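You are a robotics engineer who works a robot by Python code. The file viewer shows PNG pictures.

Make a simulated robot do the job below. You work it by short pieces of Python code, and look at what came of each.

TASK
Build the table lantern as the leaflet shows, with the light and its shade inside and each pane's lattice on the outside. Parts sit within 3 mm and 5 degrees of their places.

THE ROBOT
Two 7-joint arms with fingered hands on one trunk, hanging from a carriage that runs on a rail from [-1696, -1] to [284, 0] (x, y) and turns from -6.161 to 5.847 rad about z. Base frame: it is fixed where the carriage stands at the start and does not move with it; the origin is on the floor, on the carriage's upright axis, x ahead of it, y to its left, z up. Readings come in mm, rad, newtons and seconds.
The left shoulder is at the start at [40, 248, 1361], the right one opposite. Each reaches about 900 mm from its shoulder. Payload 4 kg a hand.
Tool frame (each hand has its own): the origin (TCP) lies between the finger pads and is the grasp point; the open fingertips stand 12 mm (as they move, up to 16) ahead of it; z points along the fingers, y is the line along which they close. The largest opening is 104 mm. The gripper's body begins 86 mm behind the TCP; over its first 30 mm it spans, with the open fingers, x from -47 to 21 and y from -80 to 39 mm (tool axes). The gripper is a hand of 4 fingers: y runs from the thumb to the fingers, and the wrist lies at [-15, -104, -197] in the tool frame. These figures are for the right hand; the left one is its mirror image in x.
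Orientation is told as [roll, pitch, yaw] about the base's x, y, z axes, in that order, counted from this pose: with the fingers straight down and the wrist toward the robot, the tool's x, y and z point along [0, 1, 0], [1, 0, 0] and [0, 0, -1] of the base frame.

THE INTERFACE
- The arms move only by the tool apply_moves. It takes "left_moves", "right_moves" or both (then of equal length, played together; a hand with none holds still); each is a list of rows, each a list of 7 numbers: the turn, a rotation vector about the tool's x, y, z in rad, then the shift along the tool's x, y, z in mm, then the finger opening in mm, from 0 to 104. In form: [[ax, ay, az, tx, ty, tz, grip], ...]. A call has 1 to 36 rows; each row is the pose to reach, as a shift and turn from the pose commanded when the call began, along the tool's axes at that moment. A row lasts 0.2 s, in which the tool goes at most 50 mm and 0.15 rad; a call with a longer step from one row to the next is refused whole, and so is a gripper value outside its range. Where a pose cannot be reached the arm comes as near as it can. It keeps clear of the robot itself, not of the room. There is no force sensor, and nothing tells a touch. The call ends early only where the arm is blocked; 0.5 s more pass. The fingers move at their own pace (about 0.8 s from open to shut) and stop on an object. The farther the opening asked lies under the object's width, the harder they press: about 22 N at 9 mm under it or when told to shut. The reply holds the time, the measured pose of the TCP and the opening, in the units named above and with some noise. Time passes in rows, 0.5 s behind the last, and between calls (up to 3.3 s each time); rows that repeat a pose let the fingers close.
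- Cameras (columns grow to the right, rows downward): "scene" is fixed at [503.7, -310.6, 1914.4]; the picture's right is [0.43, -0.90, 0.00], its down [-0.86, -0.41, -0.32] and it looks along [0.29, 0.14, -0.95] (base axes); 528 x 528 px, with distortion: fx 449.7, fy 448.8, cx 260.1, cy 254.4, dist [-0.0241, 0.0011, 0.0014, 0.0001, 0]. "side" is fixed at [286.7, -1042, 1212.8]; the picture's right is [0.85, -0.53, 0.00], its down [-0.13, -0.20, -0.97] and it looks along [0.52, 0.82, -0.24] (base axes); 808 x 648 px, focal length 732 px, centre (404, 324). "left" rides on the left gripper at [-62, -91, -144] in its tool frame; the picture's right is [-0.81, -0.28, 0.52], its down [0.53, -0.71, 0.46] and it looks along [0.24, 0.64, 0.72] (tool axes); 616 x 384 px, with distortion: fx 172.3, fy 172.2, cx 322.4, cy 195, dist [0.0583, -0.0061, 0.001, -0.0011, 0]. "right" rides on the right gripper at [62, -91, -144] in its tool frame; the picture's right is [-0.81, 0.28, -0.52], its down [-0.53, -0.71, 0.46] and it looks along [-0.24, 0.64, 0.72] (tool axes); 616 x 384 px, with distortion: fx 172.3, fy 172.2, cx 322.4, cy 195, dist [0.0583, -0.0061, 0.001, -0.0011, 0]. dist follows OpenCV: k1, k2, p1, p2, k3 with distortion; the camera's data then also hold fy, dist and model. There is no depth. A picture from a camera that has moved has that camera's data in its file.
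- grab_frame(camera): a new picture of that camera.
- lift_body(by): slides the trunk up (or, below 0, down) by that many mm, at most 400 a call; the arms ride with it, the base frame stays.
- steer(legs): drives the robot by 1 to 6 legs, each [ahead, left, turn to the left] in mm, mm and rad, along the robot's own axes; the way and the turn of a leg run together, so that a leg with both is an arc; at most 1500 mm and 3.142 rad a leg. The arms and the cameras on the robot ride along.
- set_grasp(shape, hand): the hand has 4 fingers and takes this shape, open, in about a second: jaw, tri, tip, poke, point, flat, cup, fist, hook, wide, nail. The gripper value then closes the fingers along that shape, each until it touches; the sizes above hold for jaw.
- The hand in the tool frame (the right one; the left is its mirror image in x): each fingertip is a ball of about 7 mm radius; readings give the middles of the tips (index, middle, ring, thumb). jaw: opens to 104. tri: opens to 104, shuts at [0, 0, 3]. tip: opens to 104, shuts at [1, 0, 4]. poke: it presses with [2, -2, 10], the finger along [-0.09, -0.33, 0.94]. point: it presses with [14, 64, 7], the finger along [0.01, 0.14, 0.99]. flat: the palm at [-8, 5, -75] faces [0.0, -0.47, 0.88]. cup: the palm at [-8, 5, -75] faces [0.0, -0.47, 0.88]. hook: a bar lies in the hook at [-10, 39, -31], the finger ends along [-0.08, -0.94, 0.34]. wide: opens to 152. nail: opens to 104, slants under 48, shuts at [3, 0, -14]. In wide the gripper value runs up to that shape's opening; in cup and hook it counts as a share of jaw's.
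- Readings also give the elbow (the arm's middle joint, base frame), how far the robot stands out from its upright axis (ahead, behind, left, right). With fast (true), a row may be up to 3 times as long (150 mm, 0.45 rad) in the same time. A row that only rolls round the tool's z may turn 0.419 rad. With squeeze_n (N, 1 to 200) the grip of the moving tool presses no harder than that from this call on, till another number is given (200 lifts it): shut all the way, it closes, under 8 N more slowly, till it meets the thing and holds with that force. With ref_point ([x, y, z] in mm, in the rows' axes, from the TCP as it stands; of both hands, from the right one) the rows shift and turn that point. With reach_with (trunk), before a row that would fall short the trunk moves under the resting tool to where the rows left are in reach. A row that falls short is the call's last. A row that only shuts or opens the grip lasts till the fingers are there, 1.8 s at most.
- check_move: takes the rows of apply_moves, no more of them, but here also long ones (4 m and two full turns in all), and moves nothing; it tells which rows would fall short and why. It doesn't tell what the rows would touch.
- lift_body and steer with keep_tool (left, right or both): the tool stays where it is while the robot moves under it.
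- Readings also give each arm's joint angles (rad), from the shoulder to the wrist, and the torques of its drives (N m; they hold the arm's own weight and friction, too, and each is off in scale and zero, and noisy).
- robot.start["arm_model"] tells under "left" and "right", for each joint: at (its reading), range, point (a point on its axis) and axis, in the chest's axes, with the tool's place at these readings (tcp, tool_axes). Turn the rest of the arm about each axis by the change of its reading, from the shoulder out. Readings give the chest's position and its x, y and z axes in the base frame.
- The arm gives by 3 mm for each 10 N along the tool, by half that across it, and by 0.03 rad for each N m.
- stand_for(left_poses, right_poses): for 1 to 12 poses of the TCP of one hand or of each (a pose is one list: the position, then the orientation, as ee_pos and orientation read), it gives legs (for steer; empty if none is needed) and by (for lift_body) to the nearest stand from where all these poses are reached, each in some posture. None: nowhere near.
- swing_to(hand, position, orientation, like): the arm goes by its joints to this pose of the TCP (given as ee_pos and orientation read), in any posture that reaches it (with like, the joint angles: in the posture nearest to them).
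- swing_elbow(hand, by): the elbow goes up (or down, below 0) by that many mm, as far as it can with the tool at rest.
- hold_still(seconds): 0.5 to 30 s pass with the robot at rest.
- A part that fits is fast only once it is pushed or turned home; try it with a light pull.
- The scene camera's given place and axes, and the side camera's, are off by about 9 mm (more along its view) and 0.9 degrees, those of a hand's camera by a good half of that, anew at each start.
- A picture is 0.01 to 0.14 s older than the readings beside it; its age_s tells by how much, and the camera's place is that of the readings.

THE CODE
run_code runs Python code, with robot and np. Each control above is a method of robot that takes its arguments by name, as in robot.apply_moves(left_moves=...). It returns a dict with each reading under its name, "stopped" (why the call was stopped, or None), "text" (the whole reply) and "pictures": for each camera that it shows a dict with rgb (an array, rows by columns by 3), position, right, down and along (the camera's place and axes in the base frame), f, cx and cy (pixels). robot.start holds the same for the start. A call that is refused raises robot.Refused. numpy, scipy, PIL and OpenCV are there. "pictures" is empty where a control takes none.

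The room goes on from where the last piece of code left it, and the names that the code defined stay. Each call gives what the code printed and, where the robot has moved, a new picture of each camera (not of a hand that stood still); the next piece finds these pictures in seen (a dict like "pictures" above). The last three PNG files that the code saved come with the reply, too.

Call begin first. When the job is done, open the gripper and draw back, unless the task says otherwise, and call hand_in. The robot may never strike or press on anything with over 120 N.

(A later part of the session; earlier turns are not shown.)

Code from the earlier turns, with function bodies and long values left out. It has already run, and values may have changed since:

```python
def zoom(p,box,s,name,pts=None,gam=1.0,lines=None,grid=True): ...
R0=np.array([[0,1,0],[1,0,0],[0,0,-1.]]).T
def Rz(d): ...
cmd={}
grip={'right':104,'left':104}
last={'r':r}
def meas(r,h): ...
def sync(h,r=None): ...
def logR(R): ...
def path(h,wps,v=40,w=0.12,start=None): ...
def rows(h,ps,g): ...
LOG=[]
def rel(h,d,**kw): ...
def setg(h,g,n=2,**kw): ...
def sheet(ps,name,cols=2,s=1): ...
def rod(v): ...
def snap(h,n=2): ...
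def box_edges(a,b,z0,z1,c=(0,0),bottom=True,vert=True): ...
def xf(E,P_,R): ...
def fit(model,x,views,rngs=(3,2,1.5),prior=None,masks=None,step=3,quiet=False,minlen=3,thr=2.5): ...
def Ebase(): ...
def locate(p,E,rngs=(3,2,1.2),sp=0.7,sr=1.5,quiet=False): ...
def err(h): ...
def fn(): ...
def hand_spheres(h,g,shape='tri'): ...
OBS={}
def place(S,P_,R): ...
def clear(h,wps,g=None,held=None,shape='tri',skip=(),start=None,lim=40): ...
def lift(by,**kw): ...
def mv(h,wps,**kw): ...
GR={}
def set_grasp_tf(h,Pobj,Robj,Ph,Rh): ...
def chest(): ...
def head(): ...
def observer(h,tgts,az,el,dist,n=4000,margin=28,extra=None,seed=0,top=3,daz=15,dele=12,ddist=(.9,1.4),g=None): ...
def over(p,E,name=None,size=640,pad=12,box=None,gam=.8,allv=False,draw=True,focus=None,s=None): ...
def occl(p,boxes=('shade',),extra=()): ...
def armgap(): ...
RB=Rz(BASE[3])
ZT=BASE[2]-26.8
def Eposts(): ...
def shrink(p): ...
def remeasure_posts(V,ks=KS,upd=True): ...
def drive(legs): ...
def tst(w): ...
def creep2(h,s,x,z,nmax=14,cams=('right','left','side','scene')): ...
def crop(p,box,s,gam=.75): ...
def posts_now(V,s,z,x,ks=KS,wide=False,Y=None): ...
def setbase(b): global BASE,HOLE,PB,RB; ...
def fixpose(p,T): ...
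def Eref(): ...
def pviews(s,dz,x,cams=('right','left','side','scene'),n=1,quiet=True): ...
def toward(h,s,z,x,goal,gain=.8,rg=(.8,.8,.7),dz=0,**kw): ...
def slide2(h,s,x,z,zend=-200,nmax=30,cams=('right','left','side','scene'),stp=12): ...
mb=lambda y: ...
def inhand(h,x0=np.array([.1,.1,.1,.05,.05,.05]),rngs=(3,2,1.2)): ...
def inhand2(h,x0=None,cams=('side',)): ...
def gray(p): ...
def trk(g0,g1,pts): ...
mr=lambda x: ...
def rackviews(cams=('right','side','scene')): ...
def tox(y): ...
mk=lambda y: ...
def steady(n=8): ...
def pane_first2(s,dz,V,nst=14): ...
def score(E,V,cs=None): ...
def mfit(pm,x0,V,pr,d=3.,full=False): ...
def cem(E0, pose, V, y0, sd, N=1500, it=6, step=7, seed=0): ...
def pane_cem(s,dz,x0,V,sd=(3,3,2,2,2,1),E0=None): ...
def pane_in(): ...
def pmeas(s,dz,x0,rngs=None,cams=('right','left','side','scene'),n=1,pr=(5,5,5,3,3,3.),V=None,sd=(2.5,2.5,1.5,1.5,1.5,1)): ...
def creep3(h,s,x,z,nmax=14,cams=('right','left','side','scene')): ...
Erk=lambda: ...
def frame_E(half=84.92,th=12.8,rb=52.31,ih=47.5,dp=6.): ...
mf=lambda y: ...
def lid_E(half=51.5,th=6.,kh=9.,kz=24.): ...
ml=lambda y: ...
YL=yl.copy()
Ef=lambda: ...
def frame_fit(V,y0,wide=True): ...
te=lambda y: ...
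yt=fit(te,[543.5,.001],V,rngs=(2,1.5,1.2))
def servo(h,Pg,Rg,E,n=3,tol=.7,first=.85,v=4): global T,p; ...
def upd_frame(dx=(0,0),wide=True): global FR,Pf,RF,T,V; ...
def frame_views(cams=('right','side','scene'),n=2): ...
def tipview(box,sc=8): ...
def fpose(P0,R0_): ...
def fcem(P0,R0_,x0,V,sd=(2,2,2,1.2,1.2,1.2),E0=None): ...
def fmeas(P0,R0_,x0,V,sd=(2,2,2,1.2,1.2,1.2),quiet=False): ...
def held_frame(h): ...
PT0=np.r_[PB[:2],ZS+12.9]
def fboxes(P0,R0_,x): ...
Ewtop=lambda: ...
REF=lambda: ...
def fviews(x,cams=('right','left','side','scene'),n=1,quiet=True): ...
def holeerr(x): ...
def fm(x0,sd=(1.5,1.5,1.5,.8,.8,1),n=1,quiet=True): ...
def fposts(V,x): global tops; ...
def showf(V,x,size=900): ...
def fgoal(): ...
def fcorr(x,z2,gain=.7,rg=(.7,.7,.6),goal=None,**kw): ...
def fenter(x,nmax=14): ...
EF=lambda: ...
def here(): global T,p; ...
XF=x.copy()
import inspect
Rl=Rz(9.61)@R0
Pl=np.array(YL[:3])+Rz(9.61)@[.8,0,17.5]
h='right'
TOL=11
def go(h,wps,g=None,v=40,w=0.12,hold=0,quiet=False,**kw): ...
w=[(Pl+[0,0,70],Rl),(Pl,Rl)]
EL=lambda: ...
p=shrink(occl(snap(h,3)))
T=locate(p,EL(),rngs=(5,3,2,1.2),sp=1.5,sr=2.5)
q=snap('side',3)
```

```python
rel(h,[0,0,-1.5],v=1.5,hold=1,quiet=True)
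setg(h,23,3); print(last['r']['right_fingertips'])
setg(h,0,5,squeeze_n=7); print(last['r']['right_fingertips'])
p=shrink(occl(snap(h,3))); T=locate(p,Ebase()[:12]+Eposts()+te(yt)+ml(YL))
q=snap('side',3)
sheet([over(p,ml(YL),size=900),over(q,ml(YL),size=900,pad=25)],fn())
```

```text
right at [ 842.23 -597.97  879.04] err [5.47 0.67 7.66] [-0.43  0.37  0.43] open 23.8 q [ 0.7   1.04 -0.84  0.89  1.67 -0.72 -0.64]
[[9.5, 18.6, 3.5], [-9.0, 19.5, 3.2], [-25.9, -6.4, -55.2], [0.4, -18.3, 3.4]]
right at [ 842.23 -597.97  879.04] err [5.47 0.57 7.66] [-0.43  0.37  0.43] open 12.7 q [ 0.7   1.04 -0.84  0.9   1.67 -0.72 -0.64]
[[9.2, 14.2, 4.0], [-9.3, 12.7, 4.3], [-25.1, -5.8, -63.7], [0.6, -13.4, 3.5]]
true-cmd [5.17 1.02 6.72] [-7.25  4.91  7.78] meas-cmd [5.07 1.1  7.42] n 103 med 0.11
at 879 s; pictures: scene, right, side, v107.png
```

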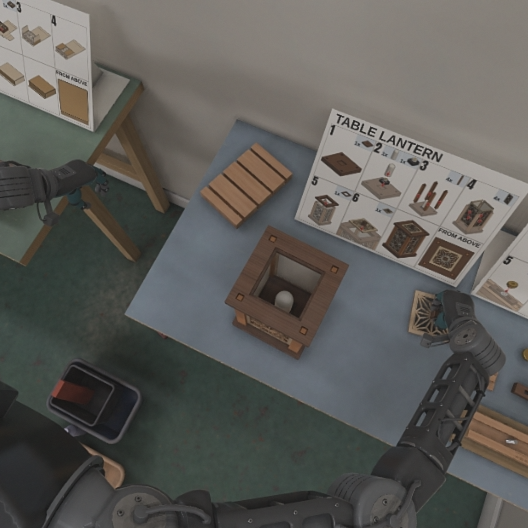

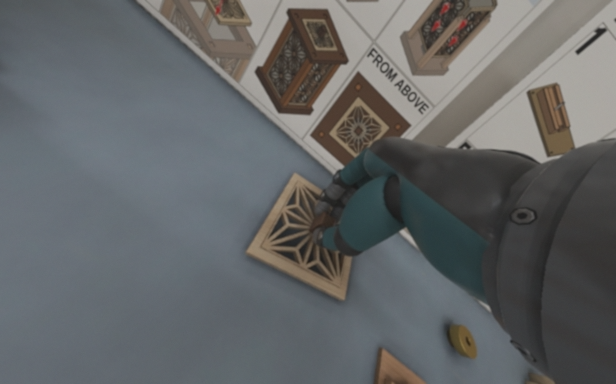

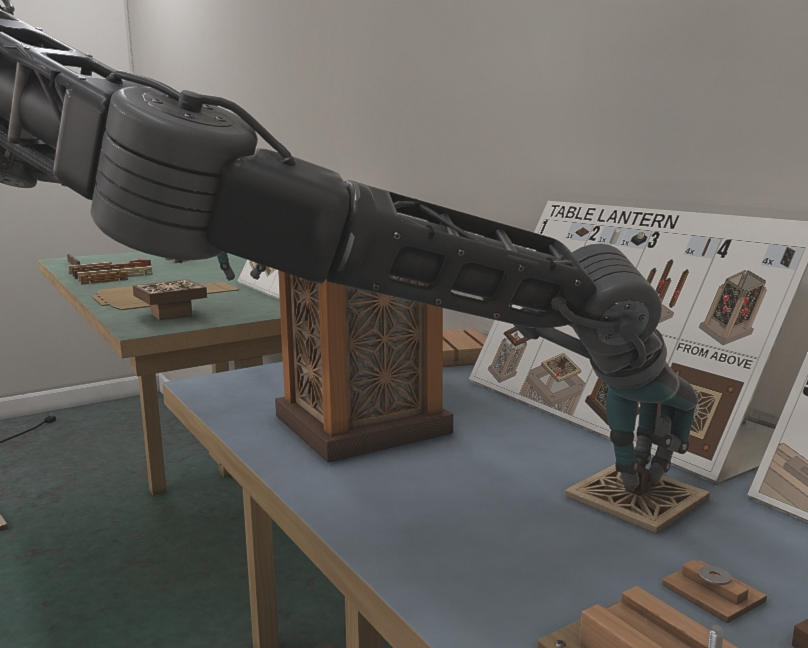

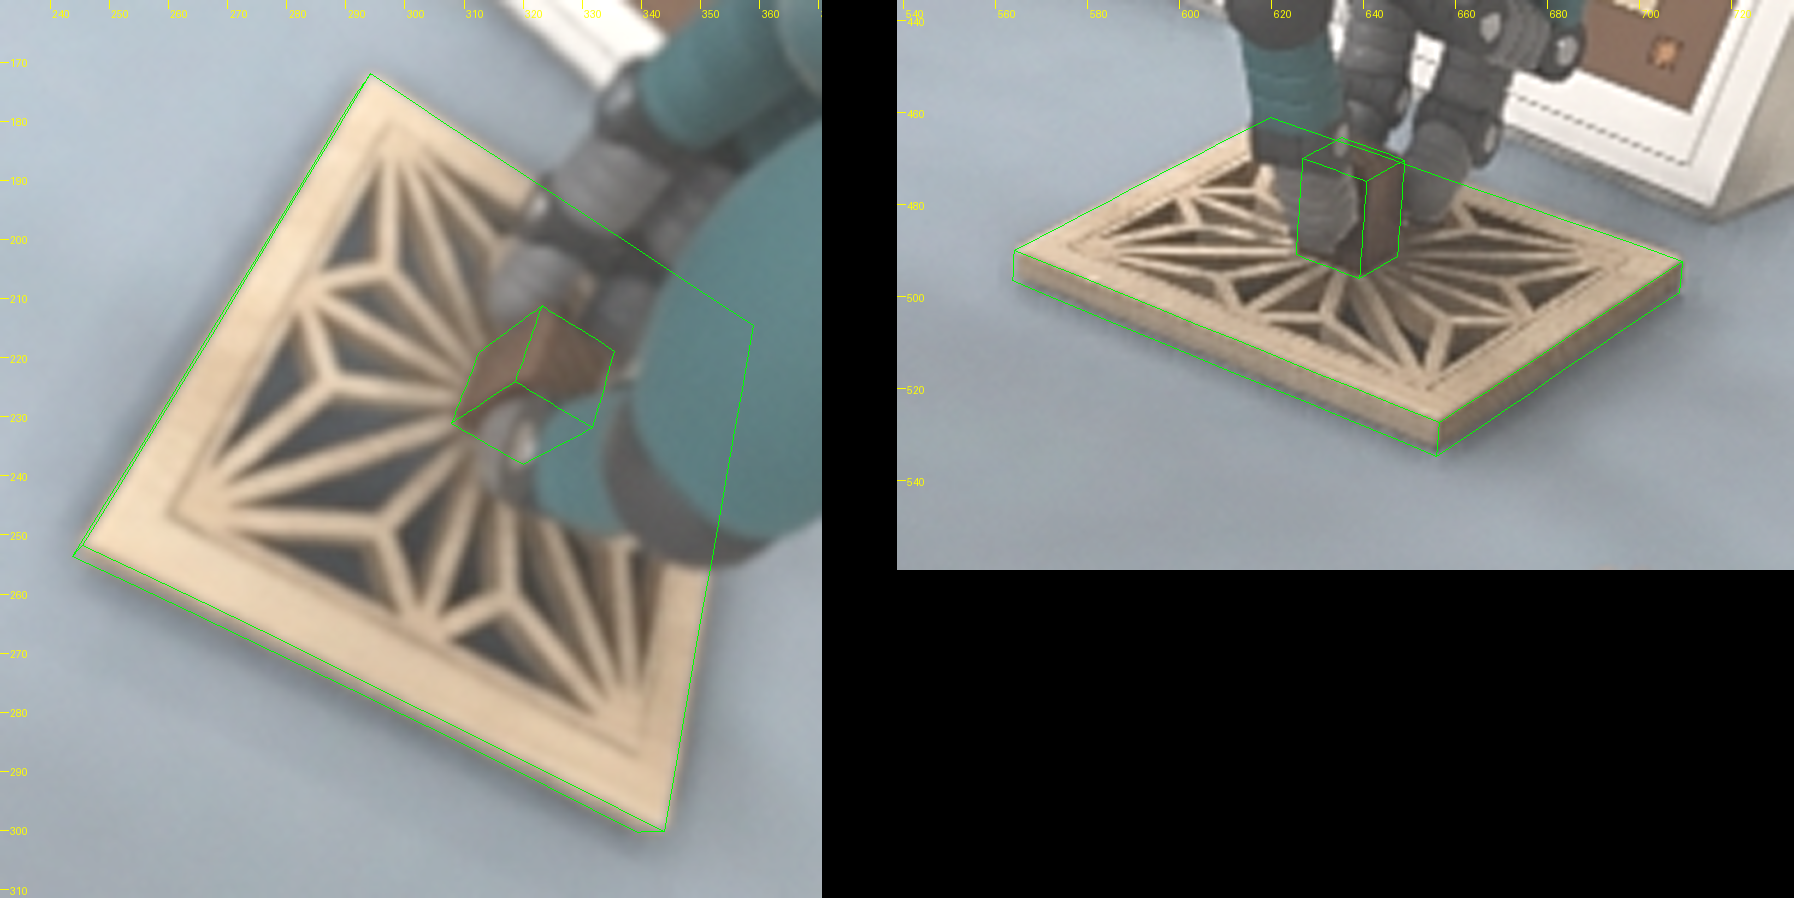

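```python
LE=lid_E(YL[4],YL[5],YL[6],YL[7])
set_grasp_tf(h,np.array(YL[:3]),Rz(YL[3]),*T); GR0=GR[h]
def lpose(P0,R0_): return lambda x: xf(LE,P0+x[:3],rod(np.radians(x[3:6]))@R0_)
def inhand(show=False):
    p=shrink(occl(snap(h,3))); Tp=p['pic']; t,G=GR[h]; P0=Tp[0]+Tp[1]@t; R0_=Tp[1]@G
    x=fit(lpose(P0,R0_),np.full(6,.01),[p],rngs=(4,2.5,1.5,1.2),quiet=True)
    Pn,Rn=P0+x[:3],rod(np.radians(x[3:]))@R0_
    set_grasp_tf(h,Pn,Rn,*Tp); t,G=GR[h]
    print('in hand t',t,'rot vs first',np.degrees(logR(G@GR0[1].T)),'open',last['r'][h+'_opening'],'sc',round(score(lpose(P0,R0_)(x),[p])))
    return over(p,lpose(P0,R0_)(x),size=800)
print(GR0[0])
rel(h,[0,0,12],v=2.5,hold=2)
im=inhand(); q=snap('side',3)
sheet([im,zoom(q,(550,420,725,545),5,None,gam=.8)],fn())
```

```text
[ 0.63  0.25 17.12]
right at [ 842.23 -597.97  891.04] err [5.67 3.07 7.36] [-0.44  0.48  0.43] open 12.6 q [ 0.71  1.06 -0.84  0.94  1.66 -0.73 -0.61]
in hand t [ 1.17  0.07 16.91] rot vs first [ 1.93  0.68 -0.24] open 12.6 sc 91
at 880 s; pictures: scene, right, side, v108.png
```

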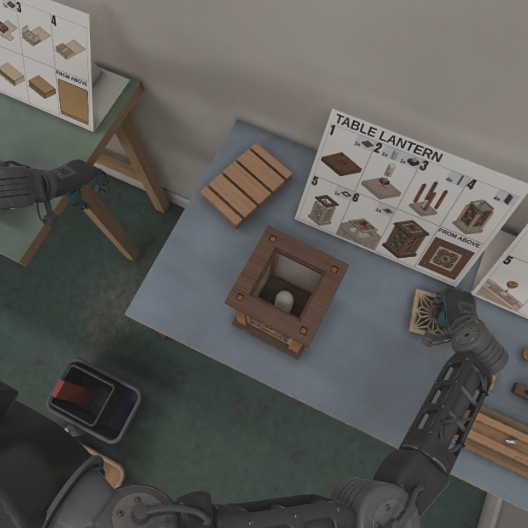

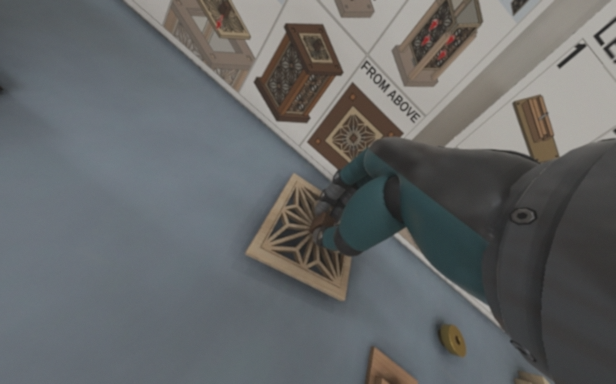

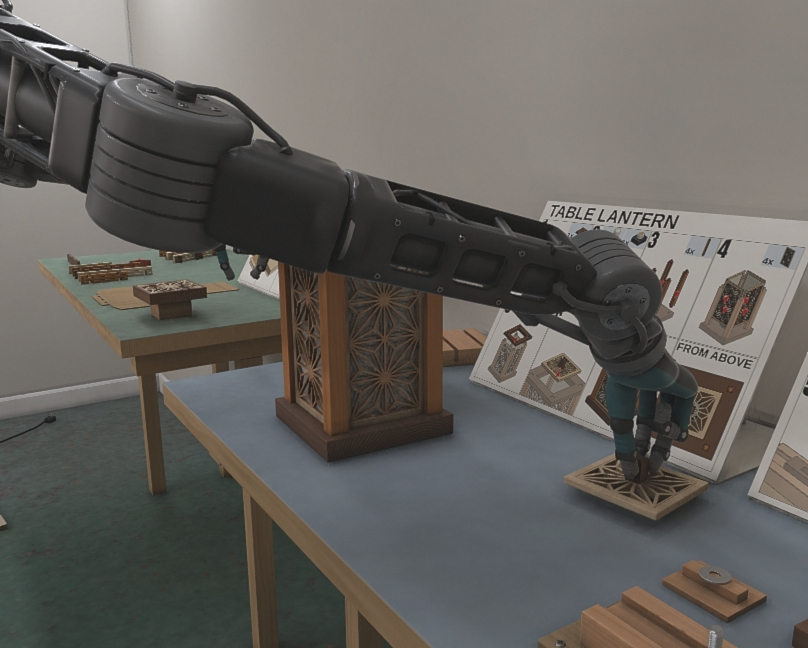

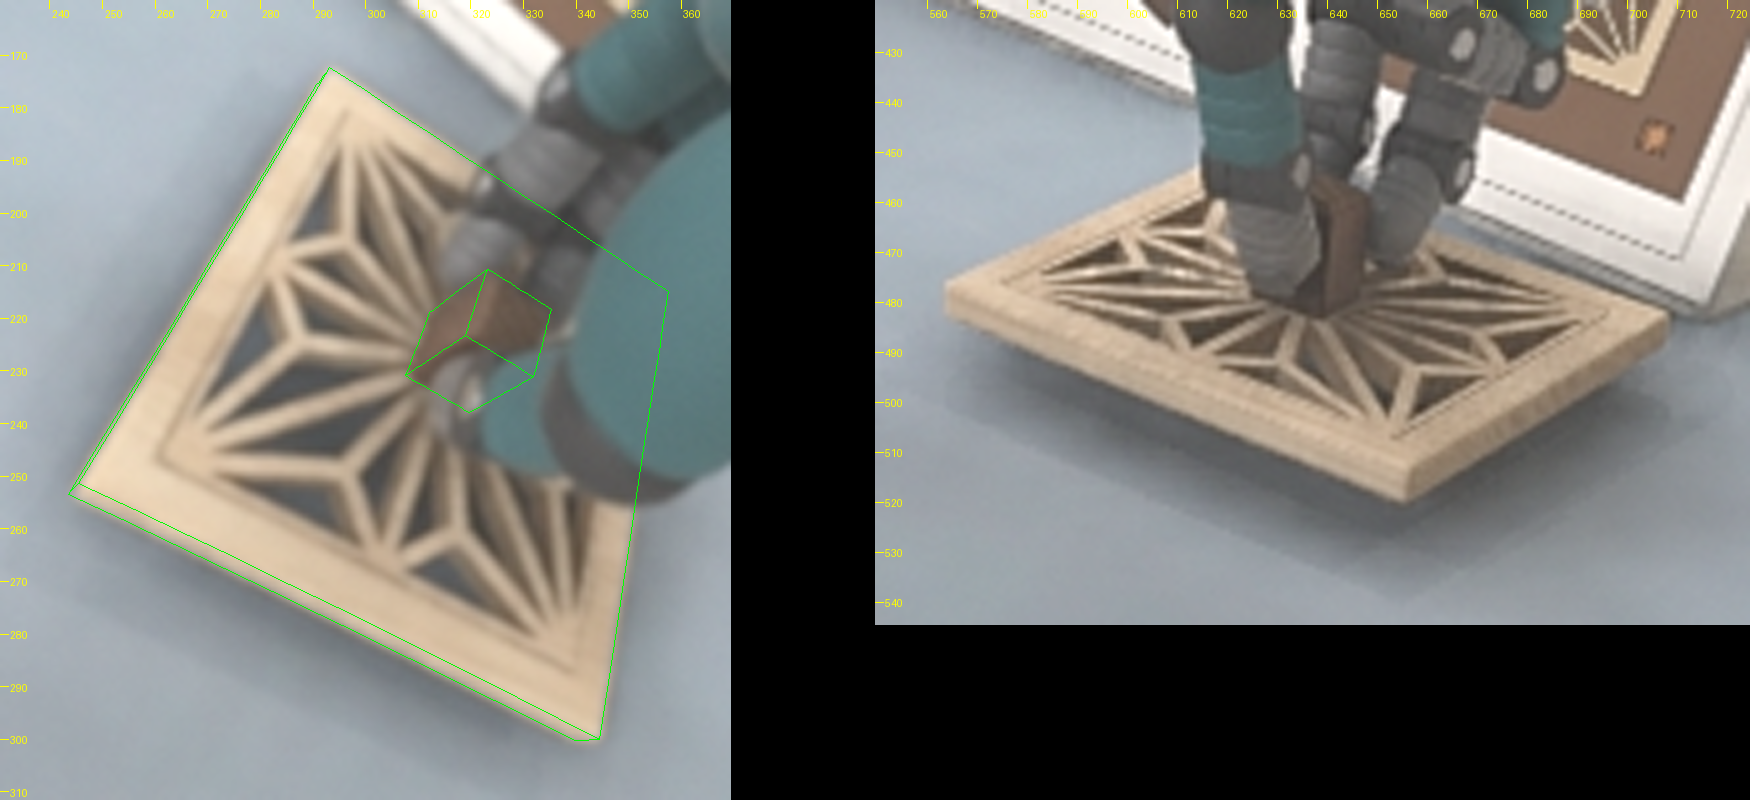

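```python
for i in range(3):
    last['r']=robot.hold_still(seconds=2.5); im=inhand(); print(last['r']['right_fingertips'])
rel(h,[-10,0,0],v=6,hold=1,quiet=True); rel(h,[0,10,0],v=6,hold=1,quiet=True)
im=inhand(); print(last['r']['right_fingertips'])
```

```text
in hand t [ 1.17  0.06 16.88] rot vs first [ 1.99  0.75 -0.25] open 12.6 sc 91
[[9.2, 14.2, 4.0], [-9.3, 12.7, 4.3], [-24.7, -5.1, -65.0], [0.6, -13.4, 3.5]]
in hand t [ 0.48  0.34 17.64] rot vs first [-5.85 -3.25 -1.64] open 13.4 sc 71
[[8.9, 11.8, 3.1], [-8.5, 13.4, 3.1], [-24.6, -3.6, -66.4], [0.6, -13.4, 3.5]]
in hand t [ 0.66  0.19 17.33] rot vs first [-3.39 -2.15 -1.56] open 14.5 sc 73
[[9.1, 12.5, 2.8], [-8.4, 13.6, 3.1], [-24.6, -3.6, -66.4], [0.6, -13.4, 3.5]]
in hand t [ 0.99  0.67 19.96] rot vs first [-12.98 -11.93   0.07] open 14.5 sc 55
[[9.1, 12.5, 2.8], [-8.4, 13.6, 3.1], [-24.6, -3.6, -66.4], [0.6, -13.4, 3.5]]
at 889 s; pictures: scene, right, side
```

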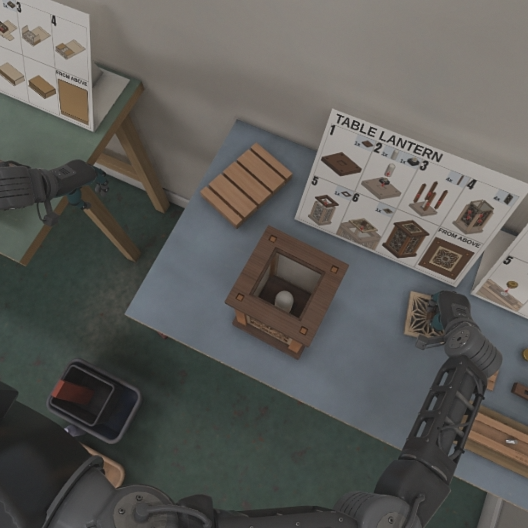

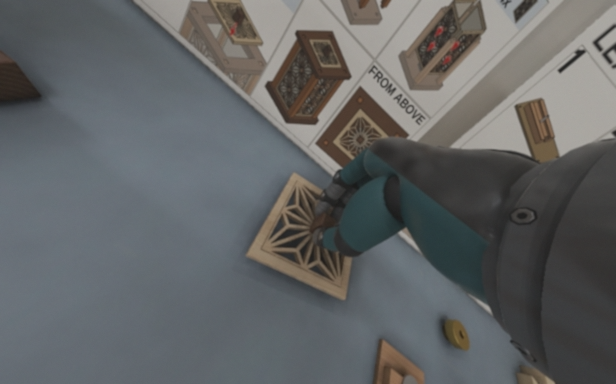

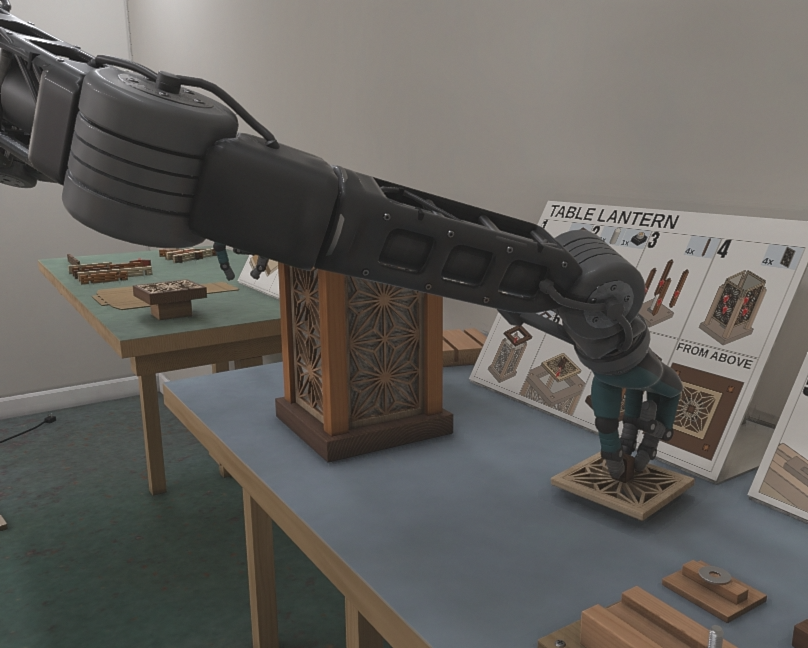

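```python
import dis
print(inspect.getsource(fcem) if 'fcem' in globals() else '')
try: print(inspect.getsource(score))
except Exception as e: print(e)
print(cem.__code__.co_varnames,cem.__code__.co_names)
p=shrink(occl(snap(h,2))); q=shrink(occl(snap('side',2)))
Tp=p['pic']; t,G=GR0; P0=Tp[0]+Tp[1]@t; R0_=Tp[1]@G
E=lpose(P0,R0_)(np.zeros(6))
sheet([over(p,E,size=800),over(q,E,size=900,pad=25)],fn())
```

```text
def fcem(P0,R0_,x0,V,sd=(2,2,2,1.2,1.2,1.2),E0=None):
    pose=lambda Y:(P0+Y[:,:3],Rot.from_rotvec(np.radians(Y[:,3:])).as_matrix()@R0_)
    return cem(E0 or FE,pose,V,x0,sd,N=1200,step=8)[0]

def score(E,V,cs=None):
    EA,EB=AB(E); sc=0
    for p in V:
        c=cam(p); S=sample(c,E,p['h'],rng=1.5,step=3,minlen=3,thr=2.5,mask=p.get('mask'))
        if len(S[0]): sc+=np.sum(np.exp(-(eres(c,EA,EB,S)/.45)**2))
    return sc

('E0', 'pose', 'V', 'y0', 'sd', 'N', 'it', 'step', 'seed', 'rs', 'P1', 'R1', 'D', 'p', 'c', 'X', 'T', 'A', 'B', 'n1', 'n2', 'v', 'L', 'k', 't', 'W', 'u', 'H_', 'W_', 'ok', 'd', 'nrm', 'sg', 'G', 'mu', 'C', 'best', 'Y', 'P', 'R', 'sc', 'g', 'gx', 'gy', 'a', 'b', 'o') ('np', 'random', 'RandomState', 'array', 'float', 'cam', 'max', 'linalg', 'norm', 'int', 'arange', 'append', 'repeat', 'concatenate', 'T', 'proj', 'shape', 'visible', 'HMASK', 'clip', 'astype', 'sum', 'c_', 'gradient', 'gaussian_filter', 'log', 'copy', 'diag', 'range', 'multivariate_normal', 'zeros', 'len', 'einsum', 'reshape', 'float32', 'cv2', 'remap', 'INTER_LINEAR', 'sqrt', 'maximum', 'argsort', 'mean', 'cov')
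at 889 s; pictures: v109.png
```

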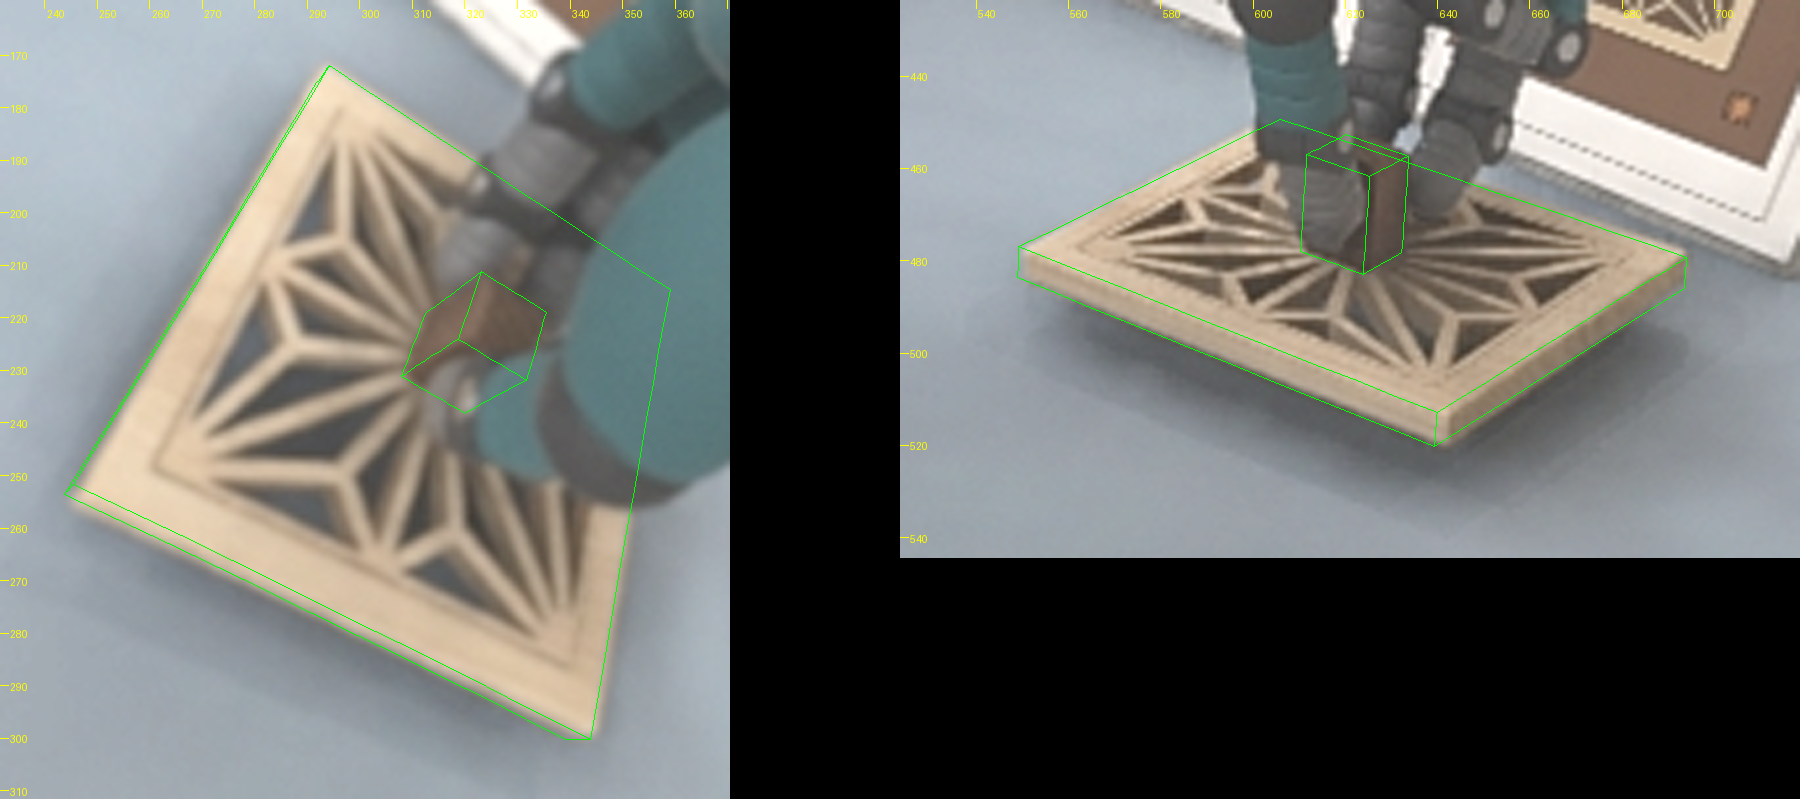

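```python
GR[h]=GR0
def lidsph():
    t,G=GR[h]; return np.array([np.r_[t+G@[a,b,-3.5],6] for a in np.linspace(-47,47,7) for b in np.linspace(-47,47,7)])
OBS.pop('lid',None)
Pc,Rc=cmd[h]
w=[(Pc+[-15,0,40],Rc),(np.array([740,-550,990.]),Rz(3)@R0)]
print(tst(w)); clear(h,w,g=16,held=lidsph(),lim=90)
mv(h,w,v=12,w=.04)
lift(190)
print(last['r']['right_fingertips'],last['r']['right_opening'])
```

```text
every row is in reach
clear: [(('held', 'table'), (10.4, [829.0, -588.0, 899.0])), (('hand', 'table'), (26.6, [829.0, -588.0, 899.0])), (('held', 'leaflet'), (51.9, [829.0, -588.0, 899.0])), (('hand', 'leaflet'), (84.3, [829.0, -588.0, 899.0]))]
right at [ 740. -550.  990.] err [3.9 2.6 7.2] [-0.53  0.2   0.38] open 14.5 q [ 0.56  1.64 -0.94  1.73  1.5  -0.55  0.1 ]
left err after lift [-3.24  0.06 -2.  ]
right err after lift [3.7 2.1 6. ]
chest [254.3, 1.5, 1508.0] None
[[9.1, 12.5, 2.8], [-8.4, 13.6, 3.1], [-24.6, -3.6, -66.4], [0.6, -13.4, 3.5]] 14.5
at 895 s; pictures: scene, right, left, side
```

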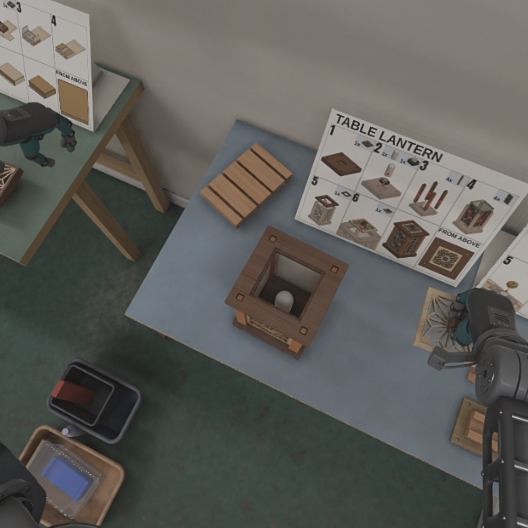

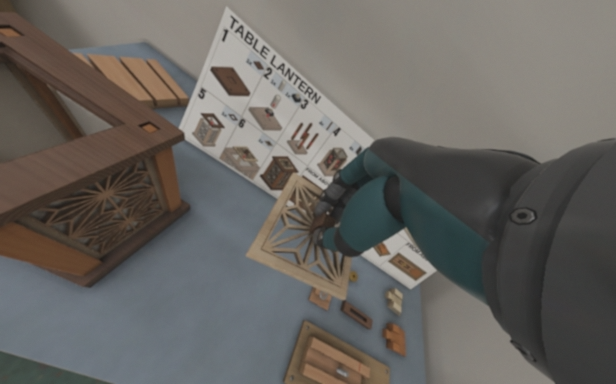

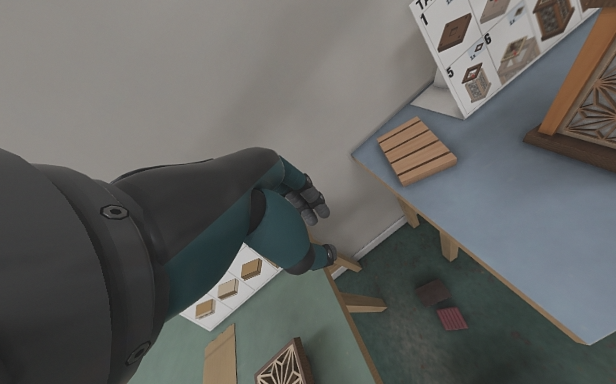

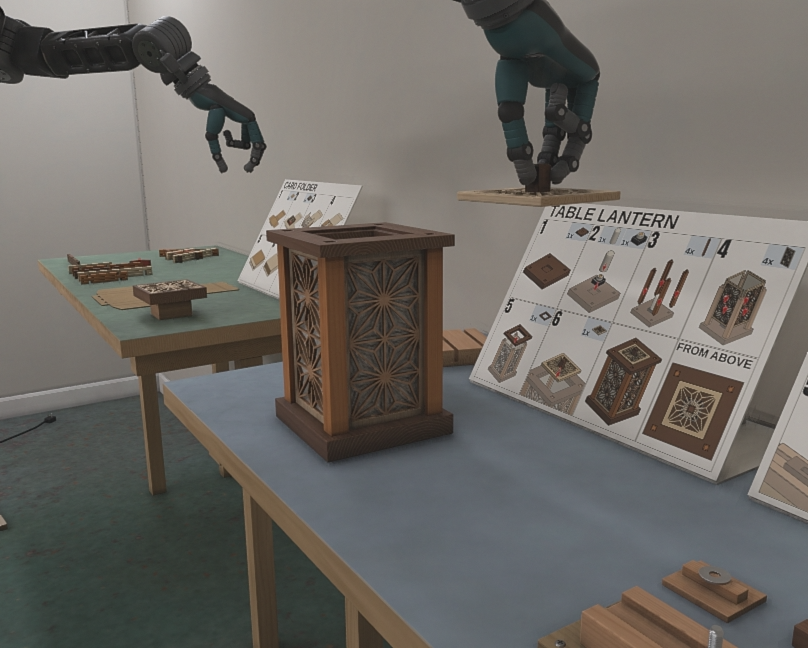

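```python
mv(h,[(np.array([715,-440,1180.]),RB@R0)],v=12,w=.04)
c0,h0=chest(),head()
r=robot.steer(legs=[[-92,0,0],[0,0,np.radians(-19)]],keep_tool='right'); last['r']=r
r=robot.hold_still(seconds=.5); last['r']=r
c1,h1=chest(),head(); dR=Rz(h1-h0)
cmd['left']=(np.r_[c1[:2],c0[2]]+dR@(cmd['left'][0]-c0),dR@cmd['left'][1])
print(c1,h1,r['stopped'],err('left'),err('right'),np.degrees(logR(meas(r,h)[1]@cmd[h][1].T)),r['right_joint angles'],r['right_opening'])
```

```text
right at [ 715. -440. 1180.] err [2.7 2.1 4.8] [-0.28  0.24  0.42] open 14.5 q [ 0.56  1.65 -0.96  2.08  0.93 -0.68  0.83]
[ 163.6   -0.5 1505.7] -18.505610501703842 None [-4.95  1.54 -2.1 ] [3.2 2.3 5.5] [-0.74  0.09  0.37] [0.944, 0.731, -0.979, 1.459, 0.895, -1.037, 0.335] 14.5
at 904 s; pictures: scene, right, left, side
```

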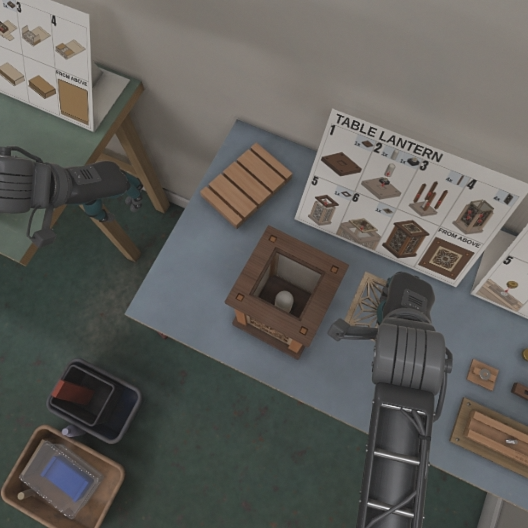

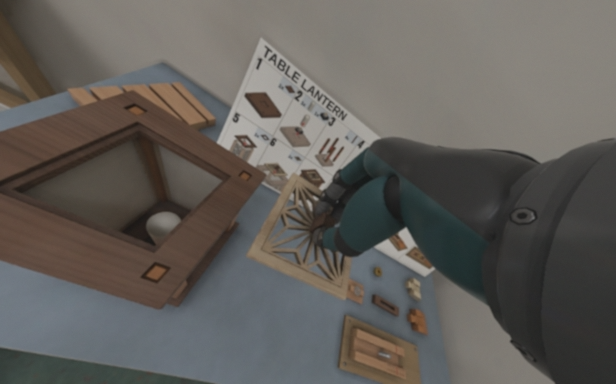

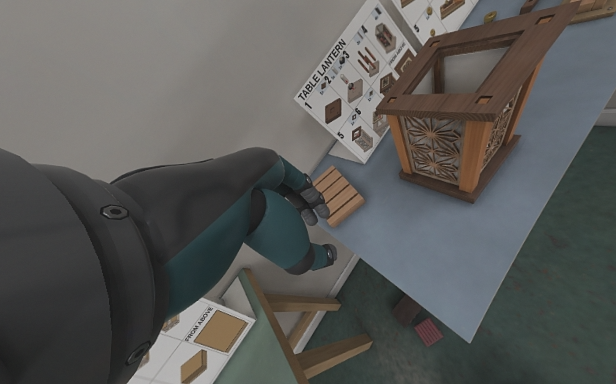

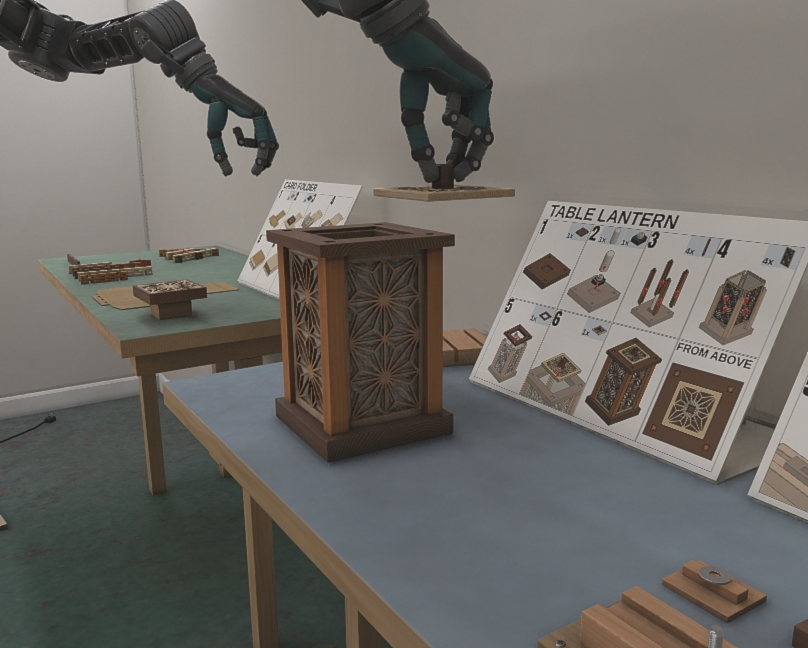

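```python
PF=PT0+XF[:3]; RF=rod(np.radians(XF[3:]))@RB
tg=[PF]+[PF+RB@[a,b,0] for a in(-70,70) for b in(-70,70)]
Hs=hand_spheres('right',16)
low=np.concatenate([place(Hs,PF+[0,0,z],RB@R0) for z in(20,60)]+[place(Hs,PF+[0,-80,70],RB@R0)])
O=observer('left',tg,-100,42,190,extra=low,n=6000,margin=35,top=5)
if not O: O=observer('left',tg,-90,35,200,extra=low,n=6000,margin=30,top=5)
```

```text
obs [ 711.34 -130.16 1070.34] [-25.44  45.08 -16.18] clear 48 D 196 az -110 el 44 marg 0.74
obs [ 677.63 -140.28 1068.76] [-26.71  47.05  -4.8 ] clear 37 D 191 az -99 el 44 marg 0.8
obs [ 690.7  -142.01 1053.45] [-38.11  33.31 -26.09] clear 37 D 202 az -92 el 37 marg 0.83
obs [ 716.28 -135.32 1055.79] [-31.91  42.78 -16.29] clear 47 D 197 az -109 el 38 marg 0.75
obs [ 749.62 -118.86 1066.09] [-26.15  32.99 -31.28] clear 45 D 213 az -108 el 40 marg 0.72
at 904 s; pictures: none, as the robot has not moved
```

```python
Po,Ro=O[0]
h='left'
w=[(Po+[-10,90,70],Ro),(Po,Ro)]
print(tst(w)); clear('left',w,lim=70)
mv('left',w,v=22,w=.08,hold=3)
h='right'
REF=lambda:Ebase()[:12]+Eposts()+te(yt)+xf(box_edges(101.24,65.36,ZT-886.76,0),np.array([965.73,-55.29,886.76]),Rz(-19.3))
print(armgap())
x,V=fm(XF+.01,sd=(1,1,.6,.4,.4,.5),n=3,quiet=False); showf(V,x)
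```

```text
every row is in reach
clear: [(('hand', 'topframe'), (47.6, [711.0, -130.0, 1070.0])), (('hand', 'P_fl'), (50.1, [711.0, -130.0, 1070.0])), (('hand', 'W_l'), (52.9, [711.0, -130.0, 1070.0])), (('hand', 'P_nl'), (66.1, [711.0, -130.0, 1070.0]))]
left at [ 711.34 -130.16 1070.34] err [-8.34  2.76 -0.34] [-0.11  0.05  0.26] open 29.0 q [ 0.88  0.31 -1.02  1.05  1.22 -1.35  0.86]
arm gap 241.0 arms to things [(167, 'topframe'), (246, 'topframe')]
None
true-cmd [3.4  4.13 5.18] [-11.54   2.76   3.2 ] meas-cmd [3.86 2.82 5.54] n 164 med 0.19
true-cmd [-6.78  1.86 -0.21] [-2.31 -2.96  0.39] meas-cmd [-7.78  2.07 -1.3 ] n 275 med 0.14
x [-0.69 -0.23  1.32 -0.09  0.03 -0.25] holes nl -0.2 -0.4 z1.2 | nr -0.5 -0.6 z1.5 | fr -0.5 -0.6 z1.4 | fl -0.3 -0.7 z1.2 sc 1338 14.5
at 908 s; pictures: scene, left, side, v110.png
```

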